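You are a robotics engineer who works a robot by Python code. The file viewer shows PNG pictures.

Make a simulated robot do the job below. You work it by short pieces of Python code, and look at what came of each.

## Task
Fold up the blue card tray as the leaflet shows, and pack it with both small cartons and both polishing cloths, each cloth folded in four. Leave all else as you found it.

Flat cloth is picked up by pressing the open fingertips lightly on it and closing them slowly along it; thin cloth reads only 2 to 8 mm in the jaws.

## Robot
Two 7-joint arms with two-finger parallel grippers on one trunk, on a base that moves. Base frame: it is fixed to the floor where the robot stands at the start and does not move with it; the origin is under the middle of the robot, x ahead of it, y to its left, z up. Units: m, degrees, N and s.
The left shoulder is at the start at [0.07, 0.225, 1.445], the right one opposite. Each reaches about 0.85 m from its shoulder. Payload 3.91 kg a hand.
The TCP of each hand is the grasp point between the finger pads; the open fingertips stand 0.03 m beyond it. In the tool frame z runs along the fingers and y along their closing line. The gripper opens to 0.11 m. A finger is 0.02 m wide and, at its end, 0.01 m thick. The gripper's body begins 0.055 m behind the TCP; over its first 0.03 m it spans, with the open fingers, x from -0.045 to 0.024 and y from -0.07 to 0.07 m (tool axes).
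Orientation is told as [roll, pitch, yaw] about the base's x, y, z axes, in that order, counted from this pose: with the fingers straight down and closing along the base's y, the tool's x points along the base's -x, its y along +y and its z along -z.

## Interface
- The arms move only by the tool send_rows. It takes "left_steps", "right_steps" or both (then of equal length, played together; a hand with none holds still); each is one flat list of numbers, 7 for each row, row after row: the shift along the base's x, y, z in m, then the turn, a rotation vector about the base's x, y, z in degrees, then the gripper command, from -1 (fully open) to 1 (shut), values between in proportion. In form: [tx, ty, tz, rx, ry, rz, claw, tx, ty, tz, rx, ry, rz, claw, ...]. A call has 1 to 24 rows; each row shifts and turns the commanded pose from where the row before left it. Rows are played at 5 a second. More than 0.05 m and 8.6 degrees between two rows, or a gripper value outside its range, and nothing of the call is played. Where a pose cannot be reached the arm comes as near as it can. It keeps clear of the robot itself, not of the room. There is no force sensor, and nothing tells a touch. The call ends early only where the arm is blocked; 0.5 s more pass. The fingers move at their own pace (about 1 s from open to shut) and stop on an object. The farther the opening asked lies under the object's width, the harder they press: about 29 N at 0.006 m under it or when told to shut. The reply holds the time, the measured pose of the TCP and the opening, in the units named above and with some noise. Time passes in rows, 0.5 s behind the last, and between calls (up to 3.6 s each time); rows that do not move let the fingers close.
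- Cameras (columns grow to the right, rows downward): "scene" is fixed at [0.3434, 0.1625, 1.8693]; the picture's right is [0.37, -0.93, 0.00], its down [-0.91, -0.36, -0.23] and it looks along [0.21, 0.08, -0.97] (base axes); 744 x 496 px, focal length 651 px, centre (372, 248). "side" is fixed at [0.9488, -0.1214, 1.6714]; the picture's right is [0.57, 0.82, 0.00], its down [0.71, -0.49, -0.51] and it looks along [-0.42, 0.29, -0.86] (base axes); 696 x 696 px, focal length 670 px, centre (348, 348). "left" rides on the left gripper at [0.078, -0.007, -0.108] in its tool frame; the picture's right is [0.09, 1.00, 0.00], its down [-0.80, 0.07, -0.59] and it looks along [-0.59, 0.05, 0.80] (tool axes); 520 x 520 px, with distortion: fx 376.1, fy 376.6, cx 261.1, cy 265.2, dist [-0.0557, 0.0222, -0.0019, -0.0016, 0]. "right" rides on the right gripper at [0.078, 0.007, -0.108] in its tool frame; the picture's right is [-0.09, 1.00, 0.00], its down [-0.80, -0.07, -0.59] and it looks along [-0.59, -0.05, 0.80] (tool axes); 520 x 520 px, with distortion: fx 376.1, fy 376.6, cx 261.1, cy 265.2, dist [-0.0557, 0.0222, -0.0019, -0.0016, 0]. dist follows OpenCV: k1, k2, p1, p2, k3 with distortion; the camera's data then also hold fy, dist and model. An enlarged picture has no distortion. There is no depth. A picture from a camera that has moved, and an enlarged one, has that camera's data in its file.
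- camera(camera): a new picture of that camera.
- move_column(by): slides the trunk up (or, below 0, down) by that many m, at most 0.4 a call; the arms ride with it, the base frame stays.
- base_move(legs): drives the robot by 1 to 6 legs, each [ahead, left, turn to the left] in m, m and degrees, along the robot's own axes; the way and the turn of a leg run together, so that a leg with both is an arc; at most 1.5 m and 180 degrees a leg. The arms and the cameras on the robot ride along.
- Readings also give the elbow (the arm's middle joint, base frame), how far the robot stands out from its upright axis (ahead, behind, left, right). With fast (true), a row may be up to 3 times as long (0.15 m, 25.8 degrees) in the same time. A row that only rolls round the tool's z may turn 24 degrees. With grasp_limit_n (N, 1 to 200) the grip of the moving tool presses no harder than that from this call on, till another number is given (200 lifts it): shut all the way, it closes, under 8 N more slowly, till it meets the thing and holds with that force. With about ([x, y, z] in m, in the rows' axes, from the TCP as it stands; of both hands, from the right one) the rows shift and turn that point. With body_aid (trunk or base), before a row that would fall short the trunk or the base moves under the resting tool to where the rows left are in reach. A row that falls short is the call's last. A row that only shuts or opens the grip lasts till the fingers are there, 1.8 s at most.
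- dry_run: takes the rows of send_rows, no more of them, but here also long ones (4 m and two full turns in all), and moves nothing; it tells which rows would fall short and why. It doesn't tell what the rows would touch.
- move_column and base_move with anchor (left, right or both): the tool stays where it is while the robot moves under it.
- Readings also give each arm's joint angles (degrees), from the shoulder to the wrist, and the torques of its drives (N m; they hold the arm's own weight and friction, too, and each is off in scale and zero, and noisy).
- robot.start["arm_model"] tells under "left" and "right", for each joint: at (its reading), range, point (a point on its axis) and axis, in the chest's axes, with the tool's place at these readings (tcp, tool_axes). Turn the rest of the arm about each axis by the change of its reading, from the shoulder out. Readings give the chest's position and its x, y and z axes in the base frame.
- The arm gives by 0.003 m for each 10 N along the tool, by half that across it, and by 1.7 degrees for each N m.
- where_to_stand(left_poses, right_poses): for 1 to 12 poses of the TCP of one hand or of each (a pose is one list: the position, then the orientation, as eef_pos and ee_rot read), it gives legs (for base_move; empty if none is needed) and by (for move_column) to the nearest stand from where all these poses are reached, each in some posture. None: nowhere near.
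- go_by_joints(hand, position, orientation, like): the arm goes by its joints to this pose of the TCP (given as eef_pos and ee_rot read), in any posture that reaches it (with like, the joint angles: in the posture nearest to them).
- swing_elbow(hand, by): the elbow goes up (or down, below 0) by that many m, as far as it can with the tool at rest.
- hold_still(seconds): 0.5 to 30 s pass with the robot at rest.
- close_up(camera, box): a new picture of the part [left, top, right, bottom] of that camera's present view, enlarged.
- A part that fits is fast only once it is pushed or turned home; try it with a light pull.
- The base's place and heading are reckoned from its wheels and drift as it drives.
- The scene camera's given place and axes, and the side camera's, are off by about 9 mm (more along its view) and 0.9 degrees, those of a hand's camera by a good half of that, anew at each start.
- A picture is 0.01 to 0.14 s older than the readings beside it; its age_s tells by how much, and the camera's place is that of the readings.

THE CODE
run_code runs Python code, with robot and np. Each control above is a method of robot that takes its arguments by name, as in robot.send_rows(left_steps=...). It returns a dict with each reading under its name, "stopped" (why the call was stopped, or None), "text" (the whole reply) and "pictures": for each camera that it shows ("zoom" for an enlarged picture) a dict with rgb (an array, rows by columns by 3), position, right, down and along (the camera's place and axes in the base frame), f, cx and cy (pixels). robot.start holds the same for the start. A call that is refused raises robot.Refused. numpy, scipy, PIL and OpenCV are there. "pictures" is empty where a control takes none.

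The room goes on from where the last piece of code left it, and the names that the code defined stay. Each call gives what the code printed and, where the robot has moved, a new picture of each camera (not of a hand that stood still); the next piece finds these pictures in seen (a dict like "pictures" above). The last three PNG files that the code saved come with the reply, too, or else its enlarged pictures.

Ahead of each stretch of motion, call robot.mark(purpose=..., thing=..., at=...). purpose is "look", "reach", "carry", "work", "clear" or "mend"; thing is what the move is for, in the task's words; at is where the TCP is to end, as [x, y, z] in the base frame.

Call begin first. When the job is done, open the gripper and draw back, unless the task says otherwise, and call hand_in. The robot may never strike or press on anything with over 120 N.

Request:
begin()

```text
The code runs in /workdir/runs/start0.
t: 0.0
left_eef_pos: [0.4266, 0.442, 1.0026]
left_ee_rot: [0.0, 0.0, 0.0]
left_finger_gap: 0.11
left_joint angles: [6.0, 3.6, 31.1, 93.3, 0.1, -100.2, -31.5]
left_joint torques: [9.48, 5.55, 0.23, 7.73, 0.02, -0.02, 0.03]
left_elbow: [0.118, 0.254, 1.15]
right_eef_pos: [0.3055, 0.0369, 1.0505]
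right_ee_rot: [-0.1, 0.1, 0.0]
right_finger_gap: 0.11
right_joint angles: [-1.6, 3.2, -49.2, 112.2, 2.6, -108.8, 46.9]
right_joint torques: [4.48, -5.86, 0.41, 7.09, -0.15, -0.06, 0.11]
right_elbow: [0.075, -0.226, 1.144]
trunk travel left (down, up): [-0.94, 0.0]
robot x, y, heading: [0.0011, 0.0, 0.1]
stands out: [0.48, 0.26, 0.51, 0.3]
chest position: [0.0037, 0.002, 1.4448]
chest axes: [[1.0, 0.0, -0.0025], [0.0, 1.0, -0.0014], [0.0025, 0.0014, 1.0]]
at 0 s; pictures: scene, right, left, side
```

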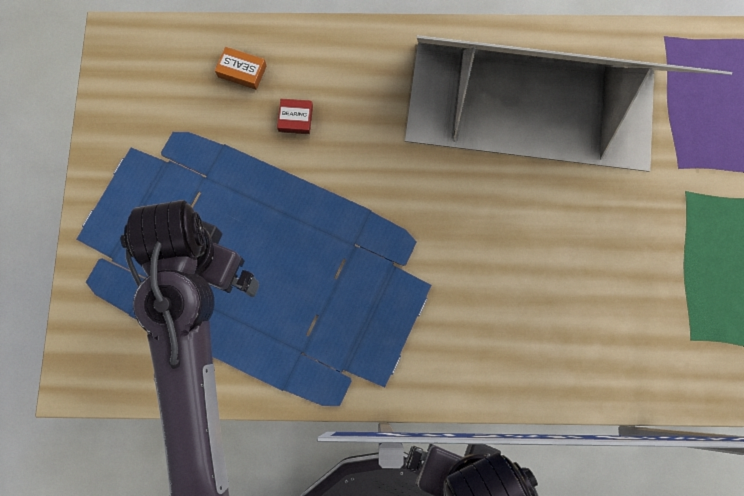

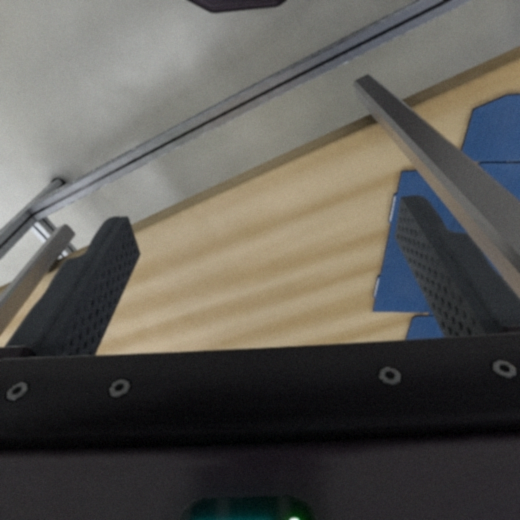

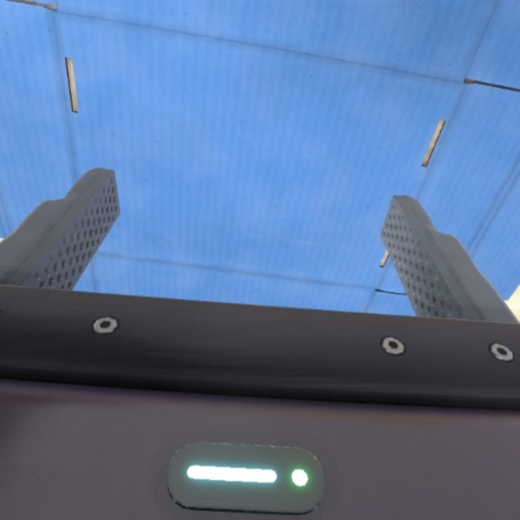

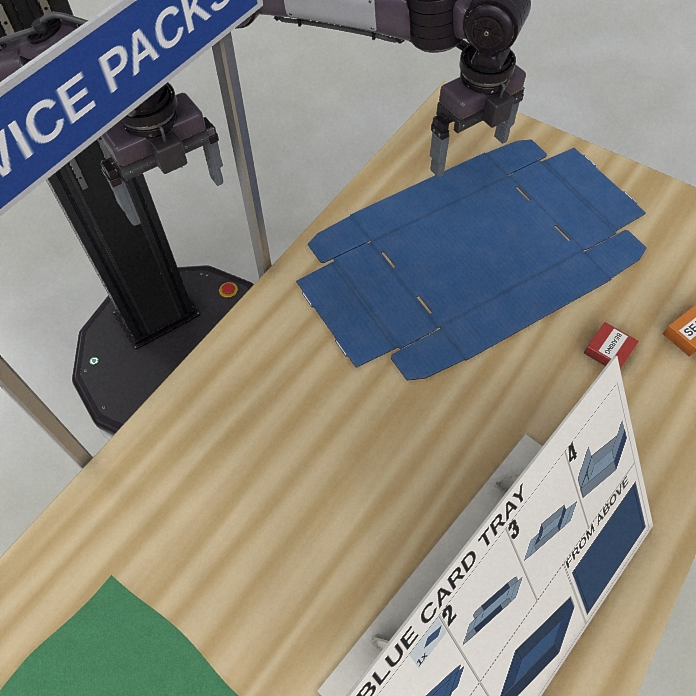

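```python
from PIL import Image
import json
print(robot.start.keys())
print(robot.start['text'])
print(robot.start['arm_model'])
for k,v in robot.start['pictures'].items():
    print(k,{a:(b if a!='rgb' else b.shape) for a,b in v.items()})
r=robot.close_up(camera='side',box=[330,340,696,696])
print(r['text'])
Image.fromarray(r['pictures']['zoom']['rgb']).save('leaf.png')
```

```text
dict_keys(['stopped', 'text', 't', 'left_eef_pos', 'left_ee_rot', 'left_finger_gap', 'left_joint angles', 'left_joint torques', 'left_elbow', 'right_eef_pos', 'right_ee_rot', 'right_finger_gap', 'right_joint angles', 'right_joint torques', 'right_elbow', 'trunk travel left (down, up)', 'robot x, y, heading', 'stands out', 'chest position', 'chest axes', 'pictures', 'arm_model'])
t: 0.0
left_eef_pos: [0.4266, 0.442, 1.0026]
left_ee_rot: [0.0, 0.0, 0.0]
left_finger_gap: 0.11
left_joint angles: [6.0, 3.6, 31.1, 93.3, 0.1, -100.2, -31.5]
left_joint torques: [9.48, 5.55, 0.23, 7.73, 0.02, -0.02, 0.03]
left_elbow: [0.118, 0.254, 1.15]
right_eef_pos: [0.3055, 0.0369, 1.0505]
right_ee_rot: [-0.1, 0.1, 0.0]
right_finger_gap: 0.11
right_joint angles: [-1.6, 3.2, -49.2, 112.2, 2.6, -108.8, 46.9]
right_joint torques: [4.48, -5.86, 0.41, 7.09, -0.15, -0.06, 0.11]
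right_elbow: [0.075, -0.226, 1.144]
trunk travel left (down, up): [-0.94, 0.0]
robot x, y, heading: [0.0011, 0.0, 0.1]
stands out: [0.48, 0.26, 0.51, 0.3]
chest position: [0.0037, 0.002, 1.4448]
chest axes: [[1.0, 0.0, -0.0025], [0.0, 1.0, -0.0014], [0.0025, 0.0014, 1.0]]
{'left': {'at': [5.98, 3.63, 31.15, 93.32, 0.09, -100.19, -31.47], 'range': [[-66.0, 170.0], [-23.0, 147.0], [-147.0, 147.0], [2.0, 144.0], [-84.0, 84.0], [-115.0, 115.0], [-172.0, 172.0]], 'point': [[0.0663, 0.153, 0.0006], [0.0663, 0.223, 0.0007], [0.0759, 0.2288, -0.0886], [0.1152, 0.2527, -0.2945], [0.3577, 0.4004, -0.2623], [0.4206, 0.4388, -0.2487], [0.4209, 0.439, -0.3037]], 'axis': [[0.0, -1.0, -0.0014], [0.9943, -0.0001, 0.1067], [-0.1065, -0.0647, 0.9922], [0.5201, -0.8541, 0.0001], [-0.1554, -0.0945, 0.9833], [0.5214, -0.8533, 0.0004], [-0.0045, -0.0023, 1.0]], 'slides': [False, False, False, False, False, False, False], 'tcp': [0.4215, 0.4393, -0.4387], 'tool_axes': [[-1.0, 0.0007, -0.0045], [0.0007, 1.0, 0.0023], [0.0045, 0.0023, -1.0]]}, 'right': {'at': [-1.57, 3.17, -49.22, 112.23, 2.55, -108.79, 46.92], 'range': [[-66.0, 170.0], [-23.0, 147.0], [-147.0, 147.0], [2.0, 144.0], [-84.0, 84.0], [-115.0, 115.0], [-172.0, 172.0]], 'point': [[0.0663, -0.157, 0.0001], [0.0663, -0.227, 0.0], [0.0641, -0.2319, -0.0898], [0.0719, -0.228, -0.3006], [0.251, -0.018, -0.2269], [0.2995, 0.0338, -0.2025], [0.2997, 0.0338, -0.2575]], 'axis': [[0.0, -1.0, -0.0014], [-0.9997, 0.0, 0.025], [-0.0249, -0.0539, -0.9982], [0.7579, -0.6522, 0.0163], [0.2236, 0.2362, -0.9456], [0.7299, -0.6836, 0.0018], [0.0036, 0.0012, -1.0]], 'slides': [False, False, False, False, False, False, False], 'tcp': [0.3002, 0.034, -0.3925], 'tool_axes': [[-1.0, 0.0007, -0.0036], [0.0007, 1.0, 0.0012], [0.0036, 0.0012, -1.0]]}}
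scene {'position': array([0.3434, 0.1625, 1.8693]), 'right': array([ 0.3658, -0.9307,  0.    ]), 'down': array([-0.9065, -0.3563, -0.2267]), 'along': array([ 0.211 ,  0.0829, -0.974 ]), 'f': 650.7, 'cx': 372.0, 'cy': 248.0, 'age_s': 0.048, 'rgb': (496, 744, 3)}
right {'position': array([0.2275, 0.0436, 1.1594]), 'right': array([ 8.840e-02,  9.961e-01, -9.000e-04]), 'down': array([ 0.8019, -0.0707,  0.5932]), 'along': array([ 0.5909, -0.0532, -0.805 ]), 'f': 376.1, 'cx': 261.1, 'cy': 265.2, 'fy': 376.6, 'dist': array([-0.0557,  0.0222, -0.0019, -0.0016,  0.    ]), 'model': 'radial', 'age_s': 0.046, 'rgb': (520, 520, 3)}
left {'position': array([0.3487, 0.4352, 1.1113]), 'right': array([-8.760e-02,  9.962e-01,  4.000e-04]), 'down': array([0.8016, 0.0703, 0.5938]), 'along': array([ 0.5914,  0.0524, -0.8047]), 'f': 376.1, 'cx': 261.1, 'cy': 265.2, 'fy': 376.6, 'dist': array([-0.0557,  0.0222, -0.0019, -0.0016,  0.    ]), 'model': 'radial', 'age_s': 0.028, 'rgb': (520, 520, 3)}
side {'position': array([ 0.9488, -0.1214,  1.6714]), 'right': array([0.5651, 0.825 , 0.    ]), 'down': array([ 0.7118, -0.4876, -0.5055]), 'along': array([-0.4171,  0.2857, -0.8628]), 'f': 670.3, 'cx': 348.0, 'cy': 348.0, 'age_s': 0.091, 'rgb': (696, 696, 3)}
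1.90 times; it has an f, cx and cy of its own
at 0 s; pictures: leaf.png
```

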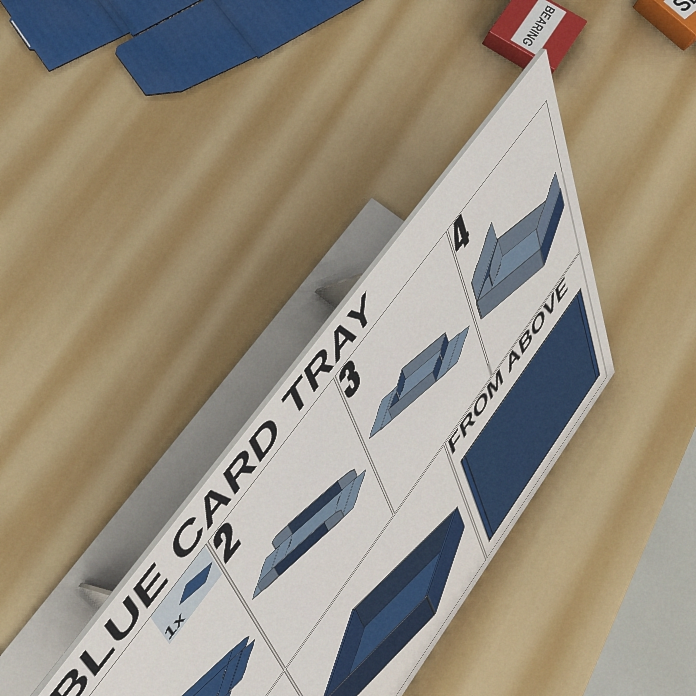

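```python
import cv2
def zoom(cam,box,name=None):
    r=robot.close_up(camera=cam,box=list(box))
    p=r['pictures']['zoom']
    if name: Image.fromarray(p['rgb']).save(name)
    return p
def ray(p,u,v):
    x=(u-p['cx'])/p['f']; y=(v-p['cy'])/p.get('fy',p['f'])
    if p.get('dist') is not None and np.any(np.array(p['dist'])!=0):
        K=np.array([[p['f'],0,p['cx']],[0,p.get('fy',p['f']),p['cy']],[0,0,1]])
        xy=cv2.undistortPoints(np.array([[[u,v]]],float),K,np.array(p['dist'],float))[0,0]
        x,y=xy
    d=np.array(p['along'])+x*np.array(p['right'])+y*np.array(p['down'])
    return np.array(p['position']),d/np.linalg.norm(d)
def onz(p,u,v,z):
    o,d=ray(p,u,v); return o+d*(z-o[2])/d[2]
def proj(p,P):
    P=np.atleast_2d(np.array(P,float))-np.array(p['position'])
    X=np.stack([P@np.array(p['right']),P@np.array(p['down']),P@np.array(p['along'])],1)
    x=X[:,0]/X[:,2]; y=X[:,1]/X[:,2]
    if p.get('dist') is not None:
        k1,k2,p1,p2,k3=p['dist']; r2=x*x+y*y
        f=1+k1*r2+k2*r2*r2+k3*r2**3
        x,y=x*f+2*p1*x*y+p2*(r2+2*x*x), y*f+p1*(r2+2*y*y)+2*p2*x*y
    return np.stack([x*p['f']+p['cx'],y*p.get('fy',p['f'])+p['cy']],1)
def tri(obs):
    A=np.zeros((3,3));b=np.zeros(3)
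    for p,u,v in obs:
        o,d=ray(p,u,v); M=np.eye(3)-np.outer(d,d); A+=M;b+=M@o
    X=np.linalg.solve(A,b)
    err=[np.linalg.norm((np.eye(3)-np.outer(ray(p,u,v)[1],ray(p,u,v)[1]))@(X-p['position'])) for p,u,v in obs]
    return X,np.round(err,4)
P0=robot.start['pictures']
sc,sd=P0['scene'],P0['side']
# leaflet top corner: scene (419,39), side (617,367)
print(tri([(sc,418,39),(sd,617,366)]))
# blank corners
for a,b in [((386,387),(297,282)),((432,285),(356,367)),((131,148),(646,213)),((77,239),(575,149)),((417,242),(409,379))]:
    print(tri([(sc,*a),(sd,*b)]))
zs=[]
for box in [(440,400,660,620),(350,520,526,696),(470,520,646,696)]:
    zs.append(zoom('side',box,'z%d.png'%len(zs)))
```

```text
(array([0.82500084, 0.28879476, 1.06061616]), array([0.0102, 0.0102]))
(array([0.37503337, 0.15889408, 0.79957431]), array([0.0115, 0.0115]))
(array([0.55758923, 0.14733336, 0.80310912]), array([0.0113, 0.0113]))
(array([0.59359506, 0.71903597, 0.80620222]), array([0.0111, 0.0111]))
(array([0.41250423, 0.7332585 , 0.80123129]), array([0.0103, 0.0103]))
(array([0.61798985, 0.19743657, 0.805354  ]), array([0.0128, 0.0128]))
at 0 s; pictures: z0.png, z1.png, z2.png
```

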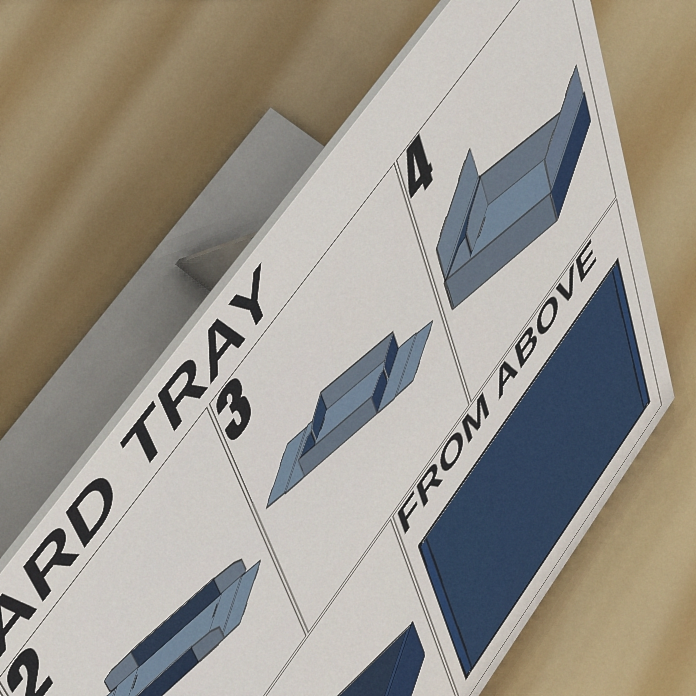

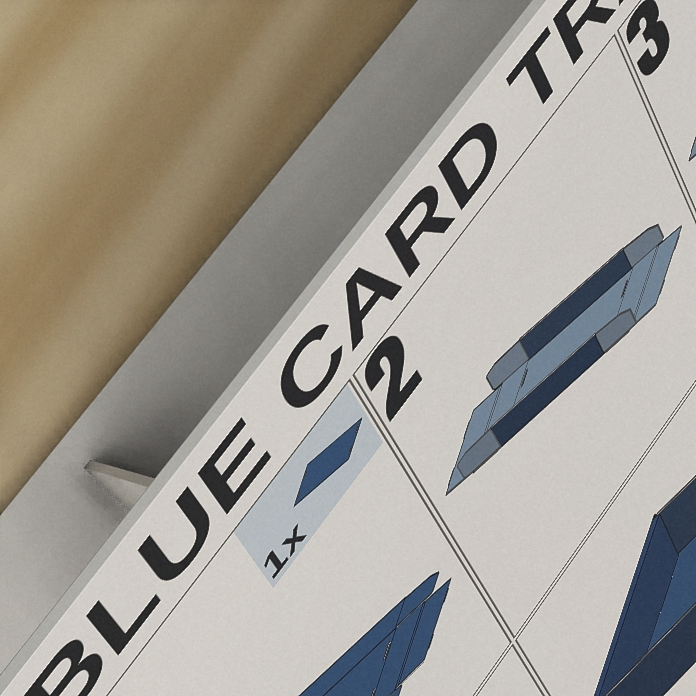

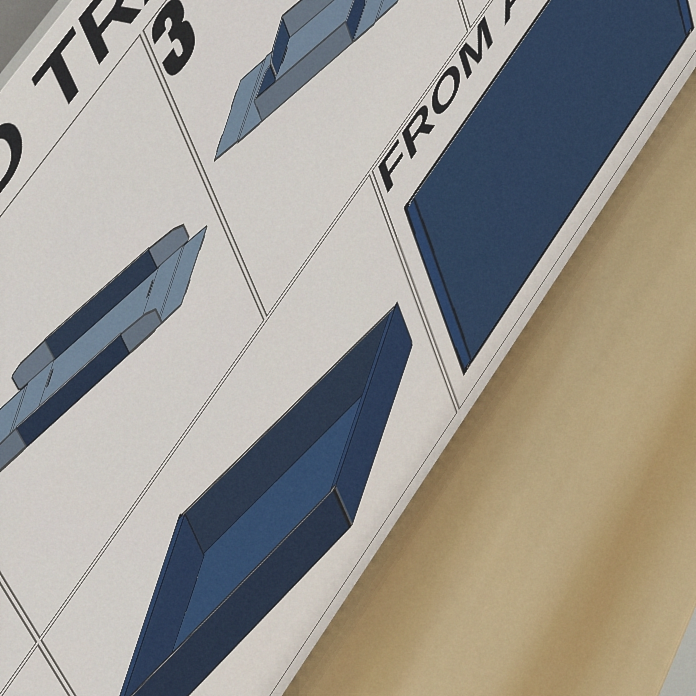

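```python
def warp_plane(p,O,ex,ey,W,H,res):
    # O: top-left, ex, ey unit vectors
    jj,ii=np.meshgrid(np.arange(W),np.arange(H))
    P=np.array(O)[None]+jj.reshape(-1,1)*res*np.array(ex)[None]+ii.reshape(-1,1)*res*np.array(ey)[None]
    uv=proj(p,P).reshape(H,W,2).astype(np.float32)
    return cv2.remap(p['rgb'],uv[...,0]-0.5,uv[...,1]-0.5,cv2.INTER_CUBIC)
a=onz(sd,617,366,1.06); b=onz(sd,358,696,1.06)
print(a,b)
ex=(a-b)/np.linalg.norm(a-b)
zz=zoom('side',(340,350,686,696))
img=warp_plane(zz,a-ex*0.52+np.array([0,0,.01]),ex,[0,0,-1],1100,600,0.0005)
Image.fromarray(img).save('leaf_rect.png')
zoom('scene',(60,110,460,420),'z1.png')
zoom('side',(280,110,660,400),'z2.png')
```

```text
[0.82936027 0.29976196 1.06      ] [ 0.92754203 -0.0970251   1.06      ]
at 0 s; pictures: leaf_rect.png, z1.png, z2.png
```

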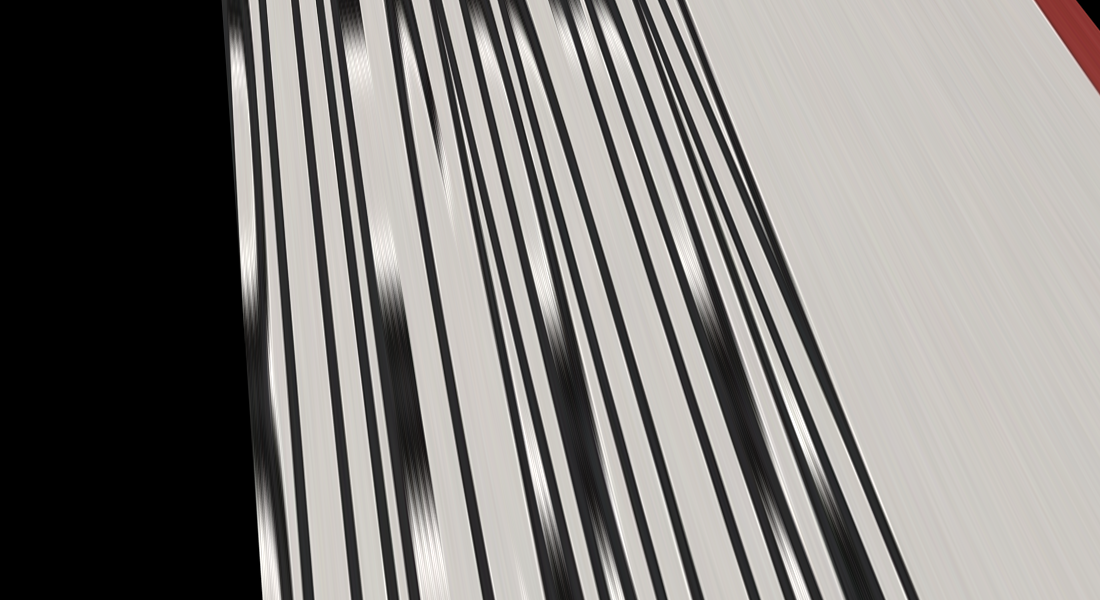

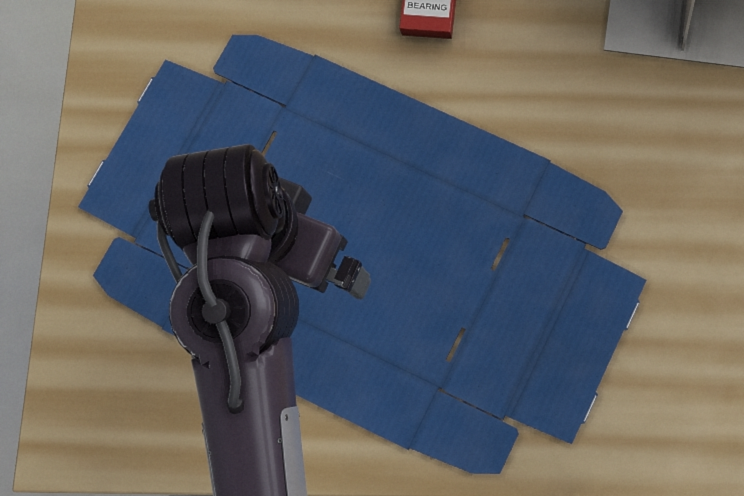

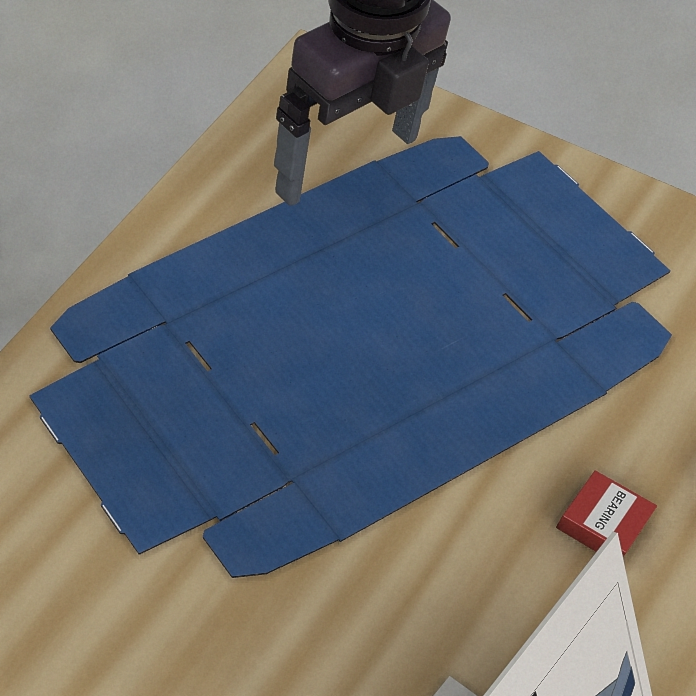

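```python
# leaflet via homography (zoom 'leaf' coords): use frame lines
zz=zoom('side',(330,340,696,696))
src=np.float32([[546,101],[600,378],[486,560],[334,378]])
# top-right of frame, bottom-right of frame, bottom at 2/3 , top at 1/2
dst=np.float32([[1180,80],[1180,700],[793,700],[600,80]])
H=cv2.getPerspectiveTransform(src,dst)
Image.fromarray(cv2.warpPerspective(zz['rgb'],H,(1240,760),flags=cv2.INTER_CUBIC)).save('leaf_rect.png')
def topview(p,x0,x1,y0,y1,z,res,grid=0.05):
    # picture: up = +x, left = +y
    W=int(round((y1-y0)/res));Hh=int(round((x1-x0)/res))
    img=warp_plane(p,[x1,y1,z],[0,-1,0],[-1,0,0],W,Hh,res).copy()
    if grid:
        for x in np.arange(np.ceil(x0/grid)*grid,x1,grid):
            v=int(round((x1-x)/res)); cv2.line(img,(0,v),(8,v),(255,255,0),1); cv2.putText(img,'%.2f'%x,(10,v+4),0,0.35,(255,255,0),1)
            for y in np.arange(np.ceil(y0/grid)*grid,y1,grid):
                u=int(round((y1-y)/res)); cv2.circle(img,(u,v),1,(255,255,0),-1)
        for y in np.arange(np.ceil(y0/grid)*grid,y1,grid):
            u=int(round((y1-y)/res)); cv2.line(img,(u,0),(u,8),(255,255,0),1); cv2.putText(img,'%.2f'%y,(u-14,20),0,0.35,(255,255,0),1)
    return img
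Image.fromarray(topview(sc,0.1,1.25,-0.6,1.0,0.803,0.00125,0.1)).save('t1.png')
Image.fromarray(topview(sd,0.1,1.25,-0.6,1.0,0.803,0.00125,0.1)).save('t2.png')
```

```text
at 0 s; pictures: leaf_rect.png, t1.png, t2.png
```

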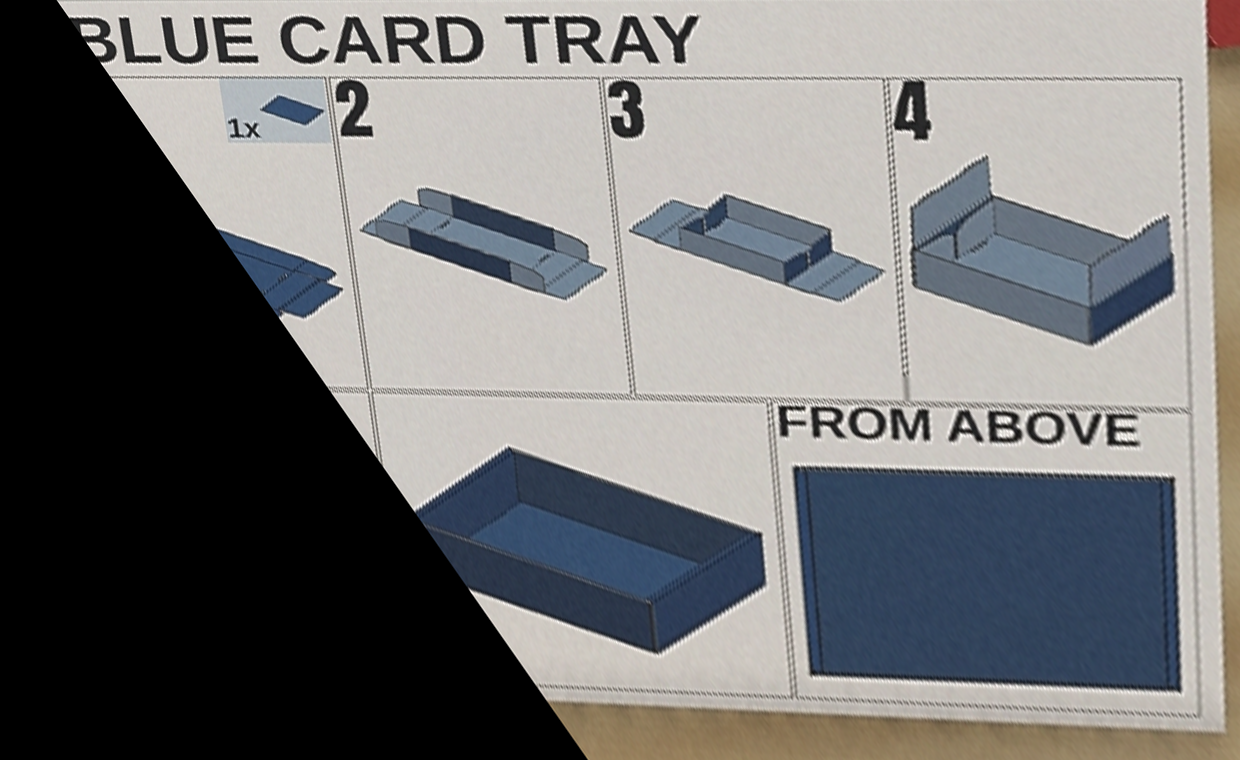

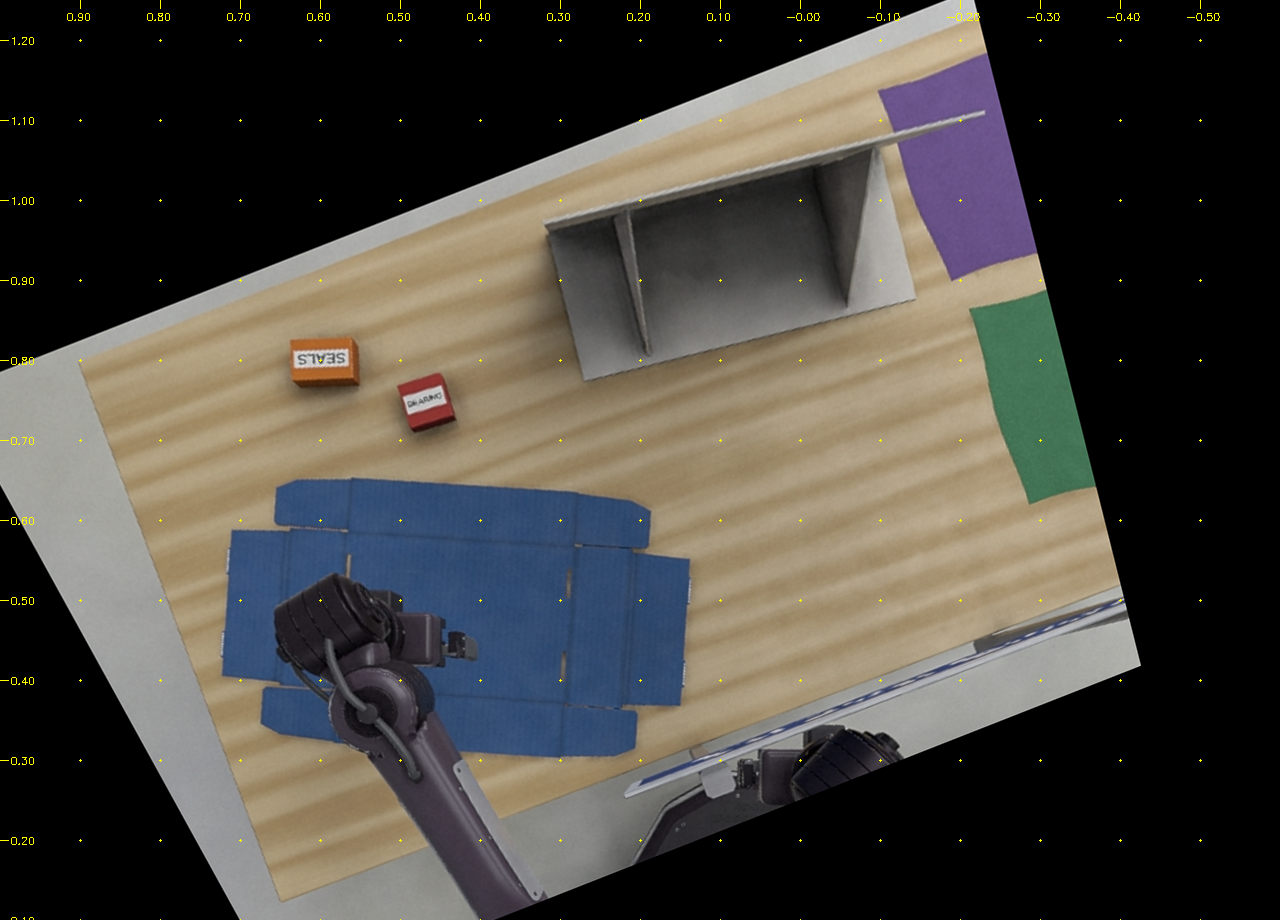

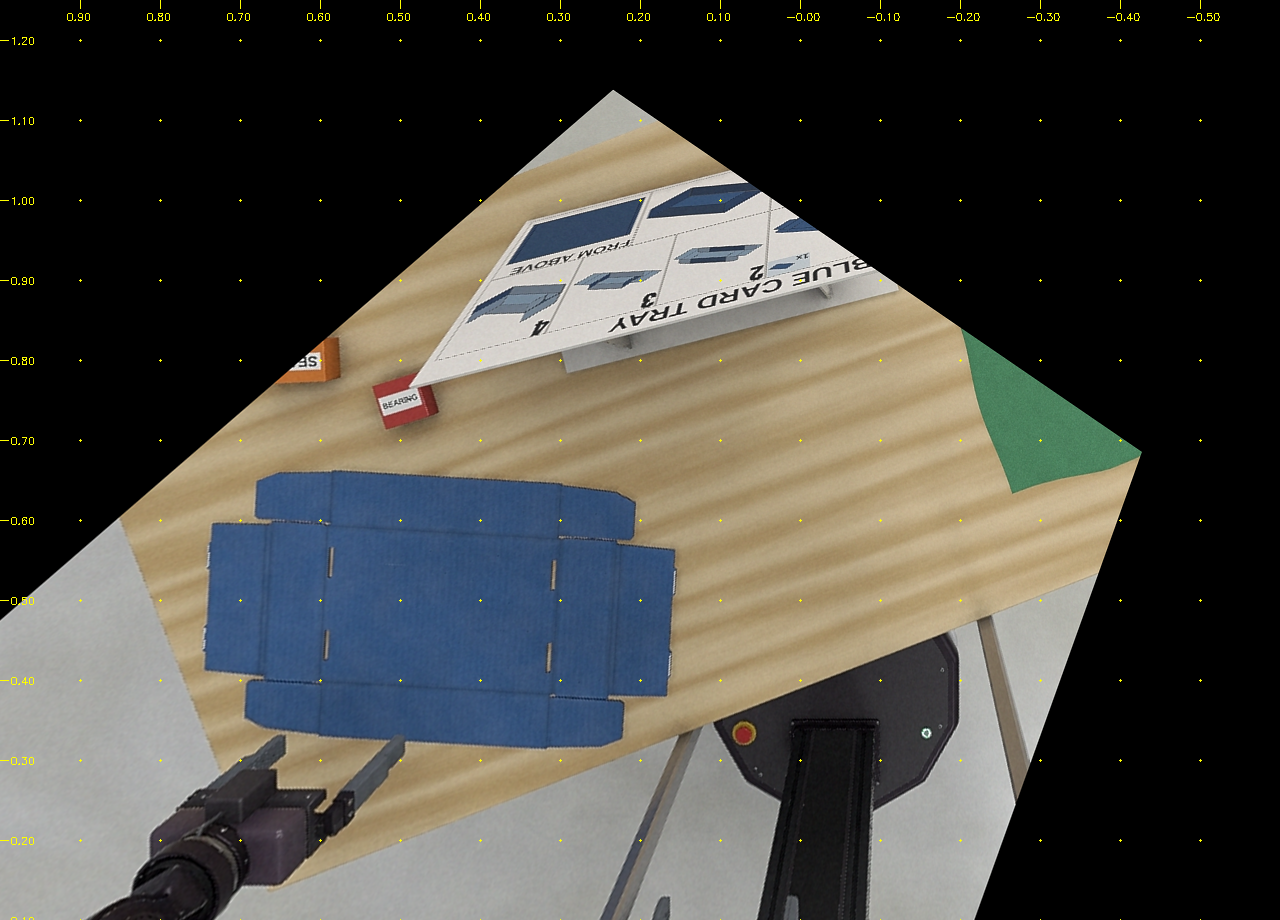

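```python
za=zoom('side',(285,225,405,345),'z0.png')
zb=zoom('side',(335,275,455,395),'z1.png')
zc=zoom('side',(535,160,655,280),'z2.png')
```

```text
at 0 s; pictures: z0.png, z1.png, z2.png
```

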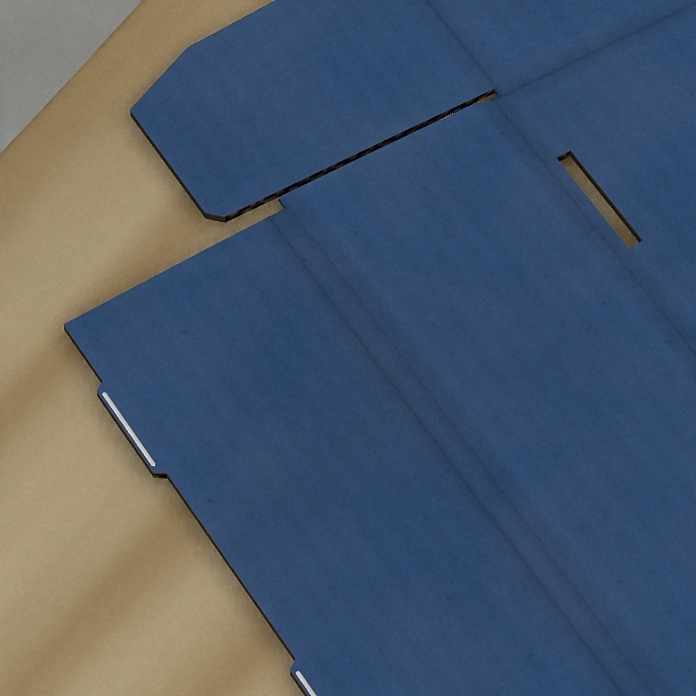

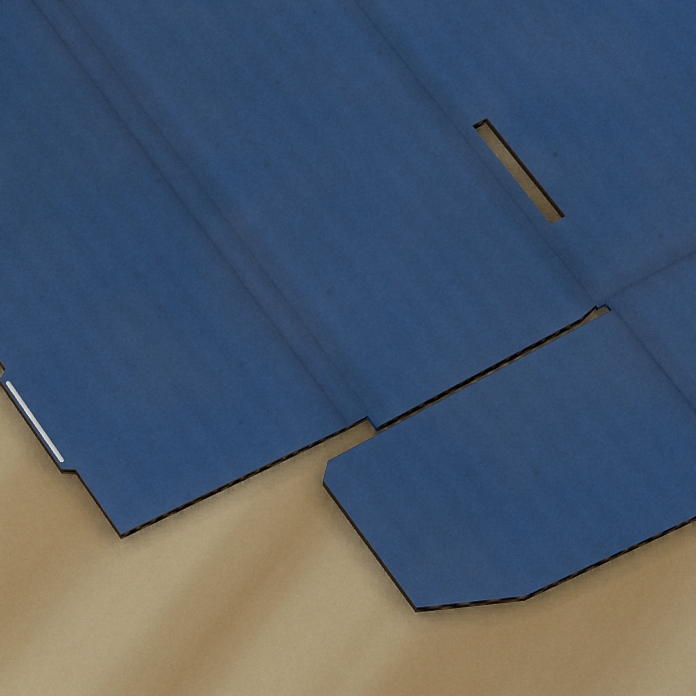

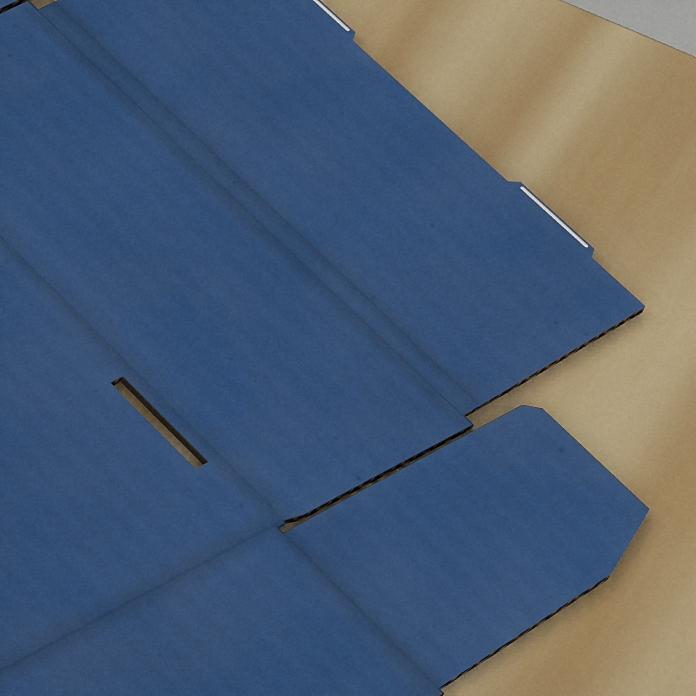

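```python
zd=zoom('scene',(280,200,460,320),'z3.png')
ze=zoom('scene',(290,380,470,496),'z4.png')
zf=zoom('side',(0,0,300,300),'z5.png')
```

```text
at 0 s; pictures: z3.png, z4.png, z5.png
```

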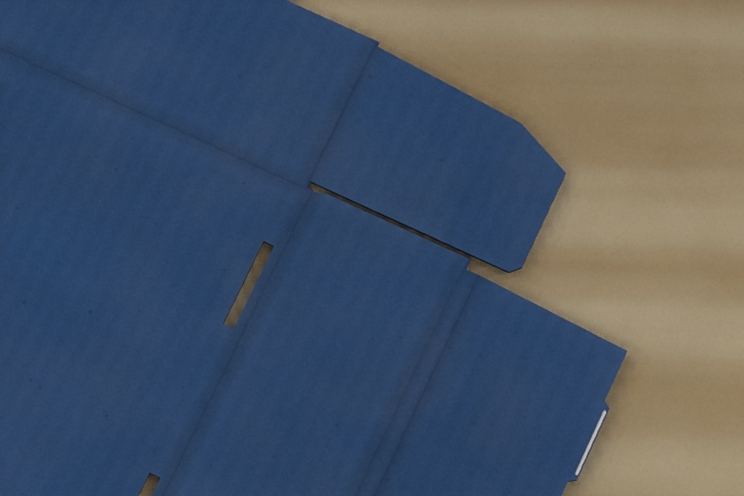

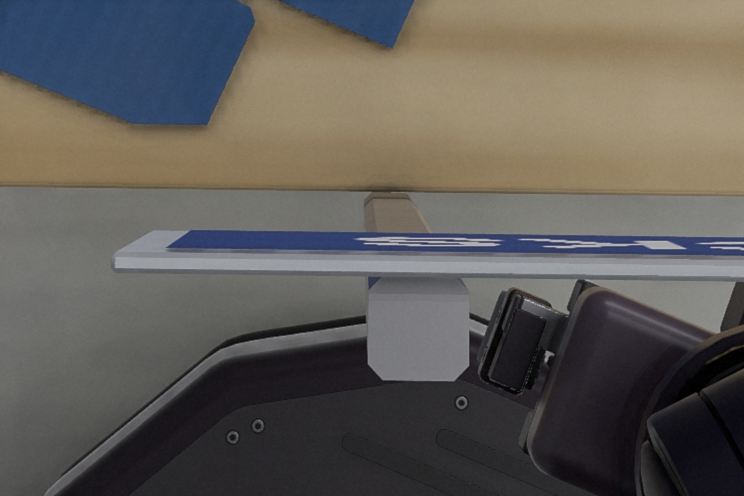

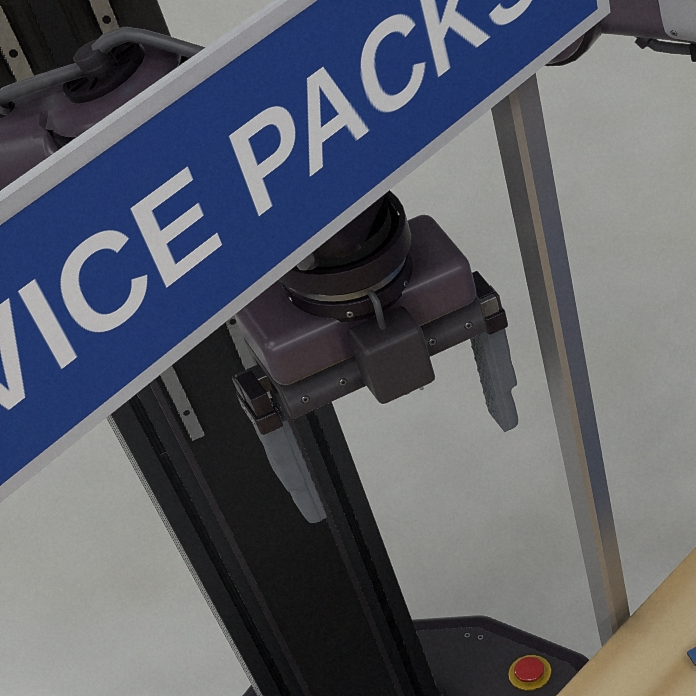

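```python
print('sign low corner',tri([(ze,153,231),(zf,609,12)]))
print('post at table',onz(ze,390,192,0.8),onz(zf,618,630,0.8),onz(sd,88,461,0.8))
print('sign top corner z', [onz(ze,113,258,z) for z in (1.35,1.4,1.45,1.5)])
print('post top',[onz(ze,418,335,z) for z in (1.3,1.35,1.4,1.45)])
print('sign top edge in side',[onz(zf,0,185,z) for z in (1.35,1.4,1.45)],[onz(zf,285,0,z) for z in (1.35,1.4,1.45)])
print('sign low edge in side',[onz(zf,0,500,z) for z in (1.25,1.3)])
zg=zoom('scene',(270,300,420,410),'z0.png')
zh=zoom('scene',(100,120,250,220),'z1.png')
zi=zoom('scene',(60,200,210,320),'z2.png')
```

```text
sign low corner (array([0.30177895, 0.19747971, 1.21512837]), array([0.0063, 0.0063]))
post at table [0.31745608 0.13117142 0.8       ] [0.33499894 0.13926692 0.8       ] [ 0.47422842 -0.22849027  0.8       ]
sign top corner z [array([0.30095693, 0.19085131, 1.35      ]), array([0.30504349, 0.18812155, 1.4       ]), array([0.30913006, 0.18539179, 1.45      ]), array([0.31321662, 0.18266203, 1.5       ])]
post top [array([0.30560493, 0.13044017, 1.3       ]), array([0.30892436, 0.13325589, 1.35      ]), array([0.3122438 , 0.13607161, 1.4       ]), array([0.31556323, 0.13888734, 1.45      ])]
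sign top edge in side [array([ 0.46443367, -0.09584447,  1.35      ]), array([ 0.53978624, -0.09982013,  1.4       ]), array([ 0.61513881, -0.10379579,  1.45      ])] [array([0.42602636, 0.01871349, 1.35      ]), array([ 0.50735393, -0.00308388,  1.4       ]), array([ 0.5886815 , -0.02488125,  1.45      ])]
sign low edge in side [array([ 0.47861168, -0.14694817,  1.25      ]), array([ 0.53440052, -0.14391683,  1.3       ])]
at 0 s; pictures: z0.png, z1.png, z2.png
```

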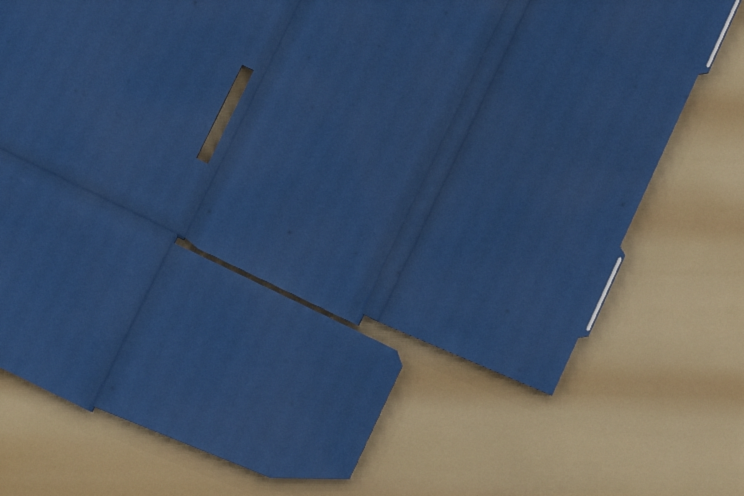

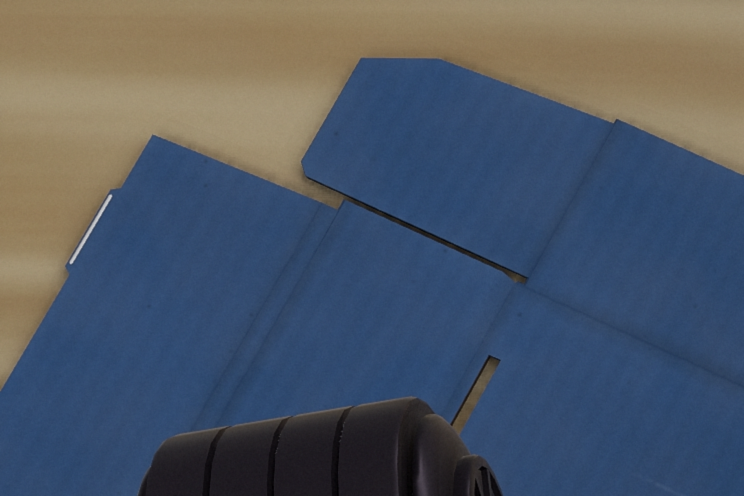

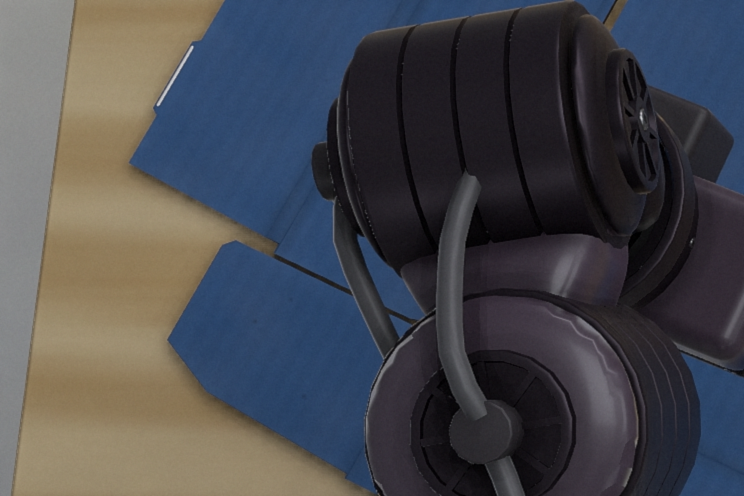

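```python
zj=zoom('side',(480,125,600,245),'z0.png')
zk=zoom('left',(0,0,260,260),'z1.png')
zl=zoom('left',(320,60,520,320),'z2.png')
print({a:b for a,b in zk.items() if a!='rgb'})
print(zl['rgb'].shape)
```

```text
{'position': array([0.3487, 0.4352, 1.1113]), 'right': array([-8.760e-02,  9.962e-01,  4.000e-04]), 'down': array([0.8016, 0.0703, 0.5938]), 'along': array([ 0.5914,  0.0524, -0.8047]), 'f': 731.5, 'cx': 521.5, 'cy': 529.1, 'age_s': 0.028}
(520, 520, 3)
at 0 s; pictures: z0.png, z1.png, z2.png
```

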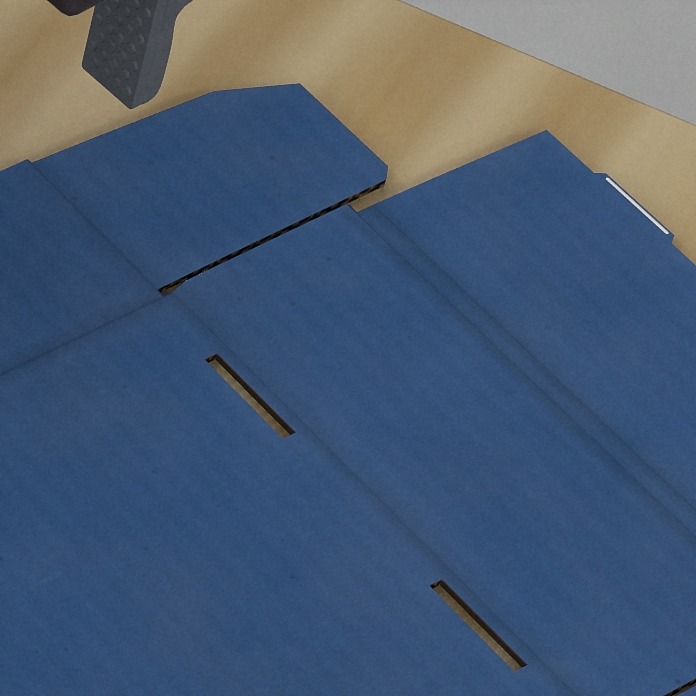

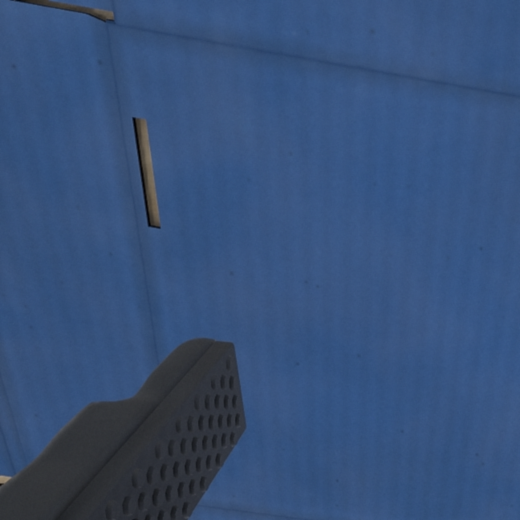

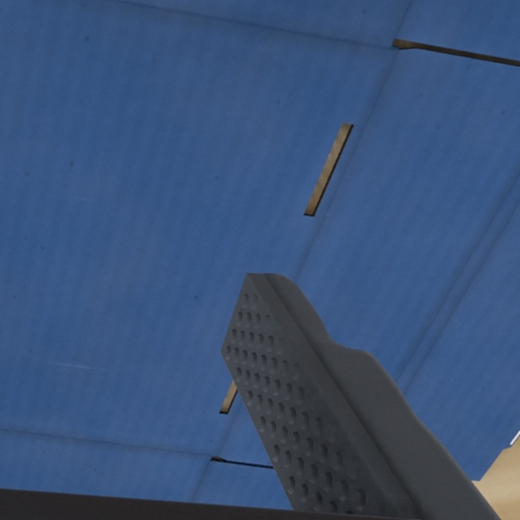

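```python
zm=zoom('side',(415,70,535,190),'z0.png')
zn=zoom('right',(340,80,520,350),'z1.png')
zo=zoom('side',(110,125,230,245),'z2.png')
print(zn['rgb'].shape)
```

```text
(520, 520, 3)
at 0 s; pictures: z0.png, z1.png, z2.png
```

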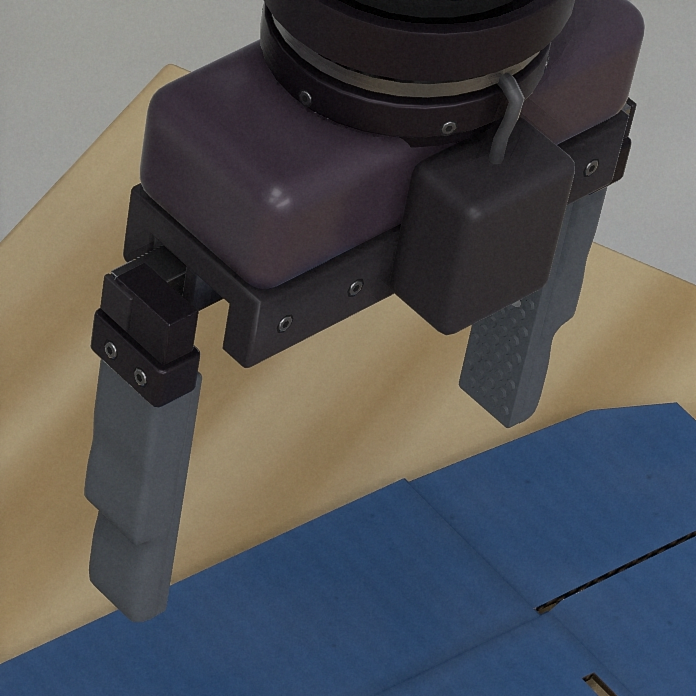

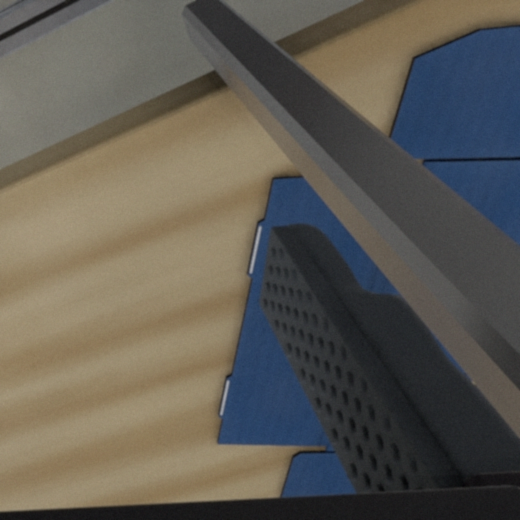

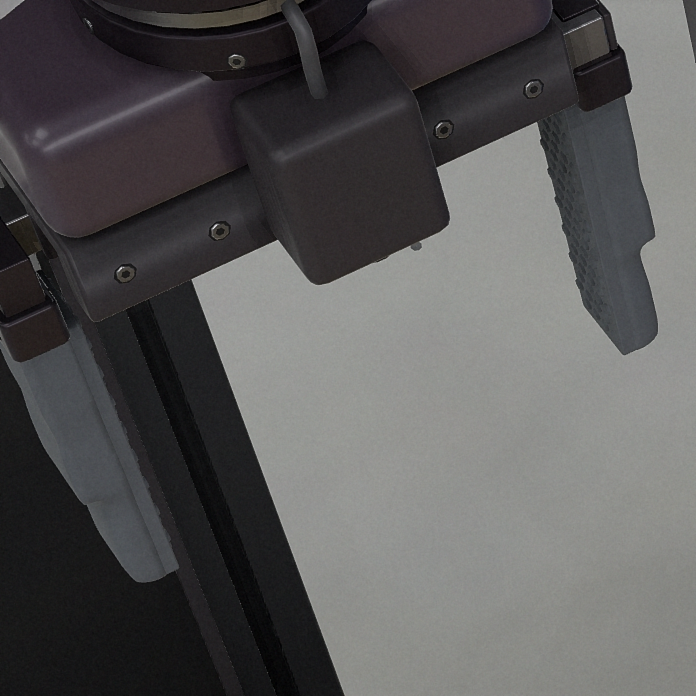

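```python
from scipy.spatial.transform import Rotation as Rot
from scipy.optimize import least_squares
np.set_printoptions(precision=4,suppress=True,linewidth=160)
R0=np.diag([-1.,1,-1])
def Rof(rpy): return Rot.from_euler('xyz',rpy,degrees=True).as_matrix()@R0
def rpyof(R): return Rot.from_matrix(R@R0.T).as_euler('xyz',degrees=True)
obs=[]
def add(cam,p,d):
    for k,(u,v) in d.items(): obs.append((cam,p,k,u,v))
add('side',za,dict(eNR_o=(131,112),eNR_t=(188,46),eNR_e=(205,214),eNR_b=(226,216),iRN=(65,325),oRN=(281,198),nRN=(287,207),sNR_ne=(557,158),sNR_nc=(570,151),sNR_fc=(642,240),sNR_fe=(629,247),tNR_n=(105,394),tNR_f=(154,465)))
add('scene',zg,dict(eNR_o=(349,478),eNR_t=(272,477),eNR_e=(402,367),eNR_b=(397,351),iRN=(552,394),oRN=(360,325),nRN=(364,316),sNR_fc=(241,66),sNR_fe=(253,70),sNR_ne=(209,163),sNR_nc=(197,157),tNR_f=(619,259),tNR_n=(589,329)))
add('side',zb,dict(iRF=(121,535),eFR_o=(416,607),eFR_t=(524,597),eFR_e=(323,483),eFR_b=(328,460),oRF=(376,428),nRF=(367,417),sFR_ne=(473,126),sFR_nc=(485,119),sFR_fc=(565,216),sFR_fe=(553,223),tFR_n=(8,383),tFR_f=(61,460)))
add('scene',zd,dict(eFR_o=(565,174),eFR_t=(523,124),eFR_e=(523,268),eFR_b=(509,272),iRF=(627,351),oRF=(471,260),nRF=(467,269),sFR_fc=(263,241),sFR_fe=(273,245),sFR_ne=(234,327),sFR_nc=(224,323),tFR_f=(604,412),tFR_n=(577,473)))
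add('side',zc,dict(iLF=(645,307),eFL_o=(649,509),eFL_t=(610,574),eFL_e=(543,408),eFL_b=(522,405),oLF=(473,424),nLF=(465,414),sFL_nc=(111,382),sFL_ne=(122,377),sFL_fe=(208,461),sFL_fc=(197,466),tFL_n=(522,188),tFL_f=(586,246)))
add('scene',zh,dict(eFL_o=(361,58),eFL_t=(440,59),eFL_e=(302,162),eFL_b=(305,176),iLF=(153,135),oLF=(343,200),nLF=(338,209),sFL_fe=(489,355),sFL_fc=(501,359),tFL_f=(110,196),tFL_n=(71,262)))
add('side',zj,dict(eNL_o=(301,83),eNL_t=(214,92),eNL_e=(387,166),eNL_b=(386,180),iLN=(547,130),sNL_nc=(205,359),sNL_ne=(216,354),sNL_fe=(295,432),sNL_fc=(284,437),tNL_n=(607,179),tNL_f=(667,233),wNL=(27,160)))
add('scene',zi,dict(iLN=(130,163),eNL_o=(168,340),eNL_t=(209,393),eNL_e=(222,245),eNL_b=(236,240),tNL_f=(192,46),tNL_n=(158,105),wNL=(346,478)))
add('left',zk,dict(sNR_ne=(133,117),sNR_nc=(146,118),sNR_fc=(161,228),sNR_fe=(149,227),Lpm=(233,343),Lmm=(246,428)))
add('left',zl,dict(sNL_nc=(342,123),sNL_ne=(353,125),sNL_fe=(314,216),sNL_fc=(304,215),sFL_fc=(219,413),sFL_fe=(228,414),Lpp=(248,273),Lmp=(222,350)))
add('right',zn,dict(iRN=(273,178),iRF=(218,443),eNR_o=(413,58),eNR_t=(480,31),tNR_n=(261,226),tNR_f=(251,273),tFR_n=(227,380),tFR_f=(223,414),eFR_e=(292,458),eFR_b=(299,453),Rpp=(275,227),Rmp=(262,303)))
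add('side',zm,dict(Lpp=(460,386),Lmp=(508,428),Lmm=(166,610)))
add('side',zo,dict(Rpp=(584,305),Rmp=(624,355),Rmm=(179,568)))
zp=zoom('side',(400,300,520,420),'z0.png')
zq=zoom('side',(550,220,670,340),'z1.png')
zr=zoom('side',(290,170,410,290),'z2.png')
```

```text
at 0 s; pictures: z0.png, z1.png, z2.png
```

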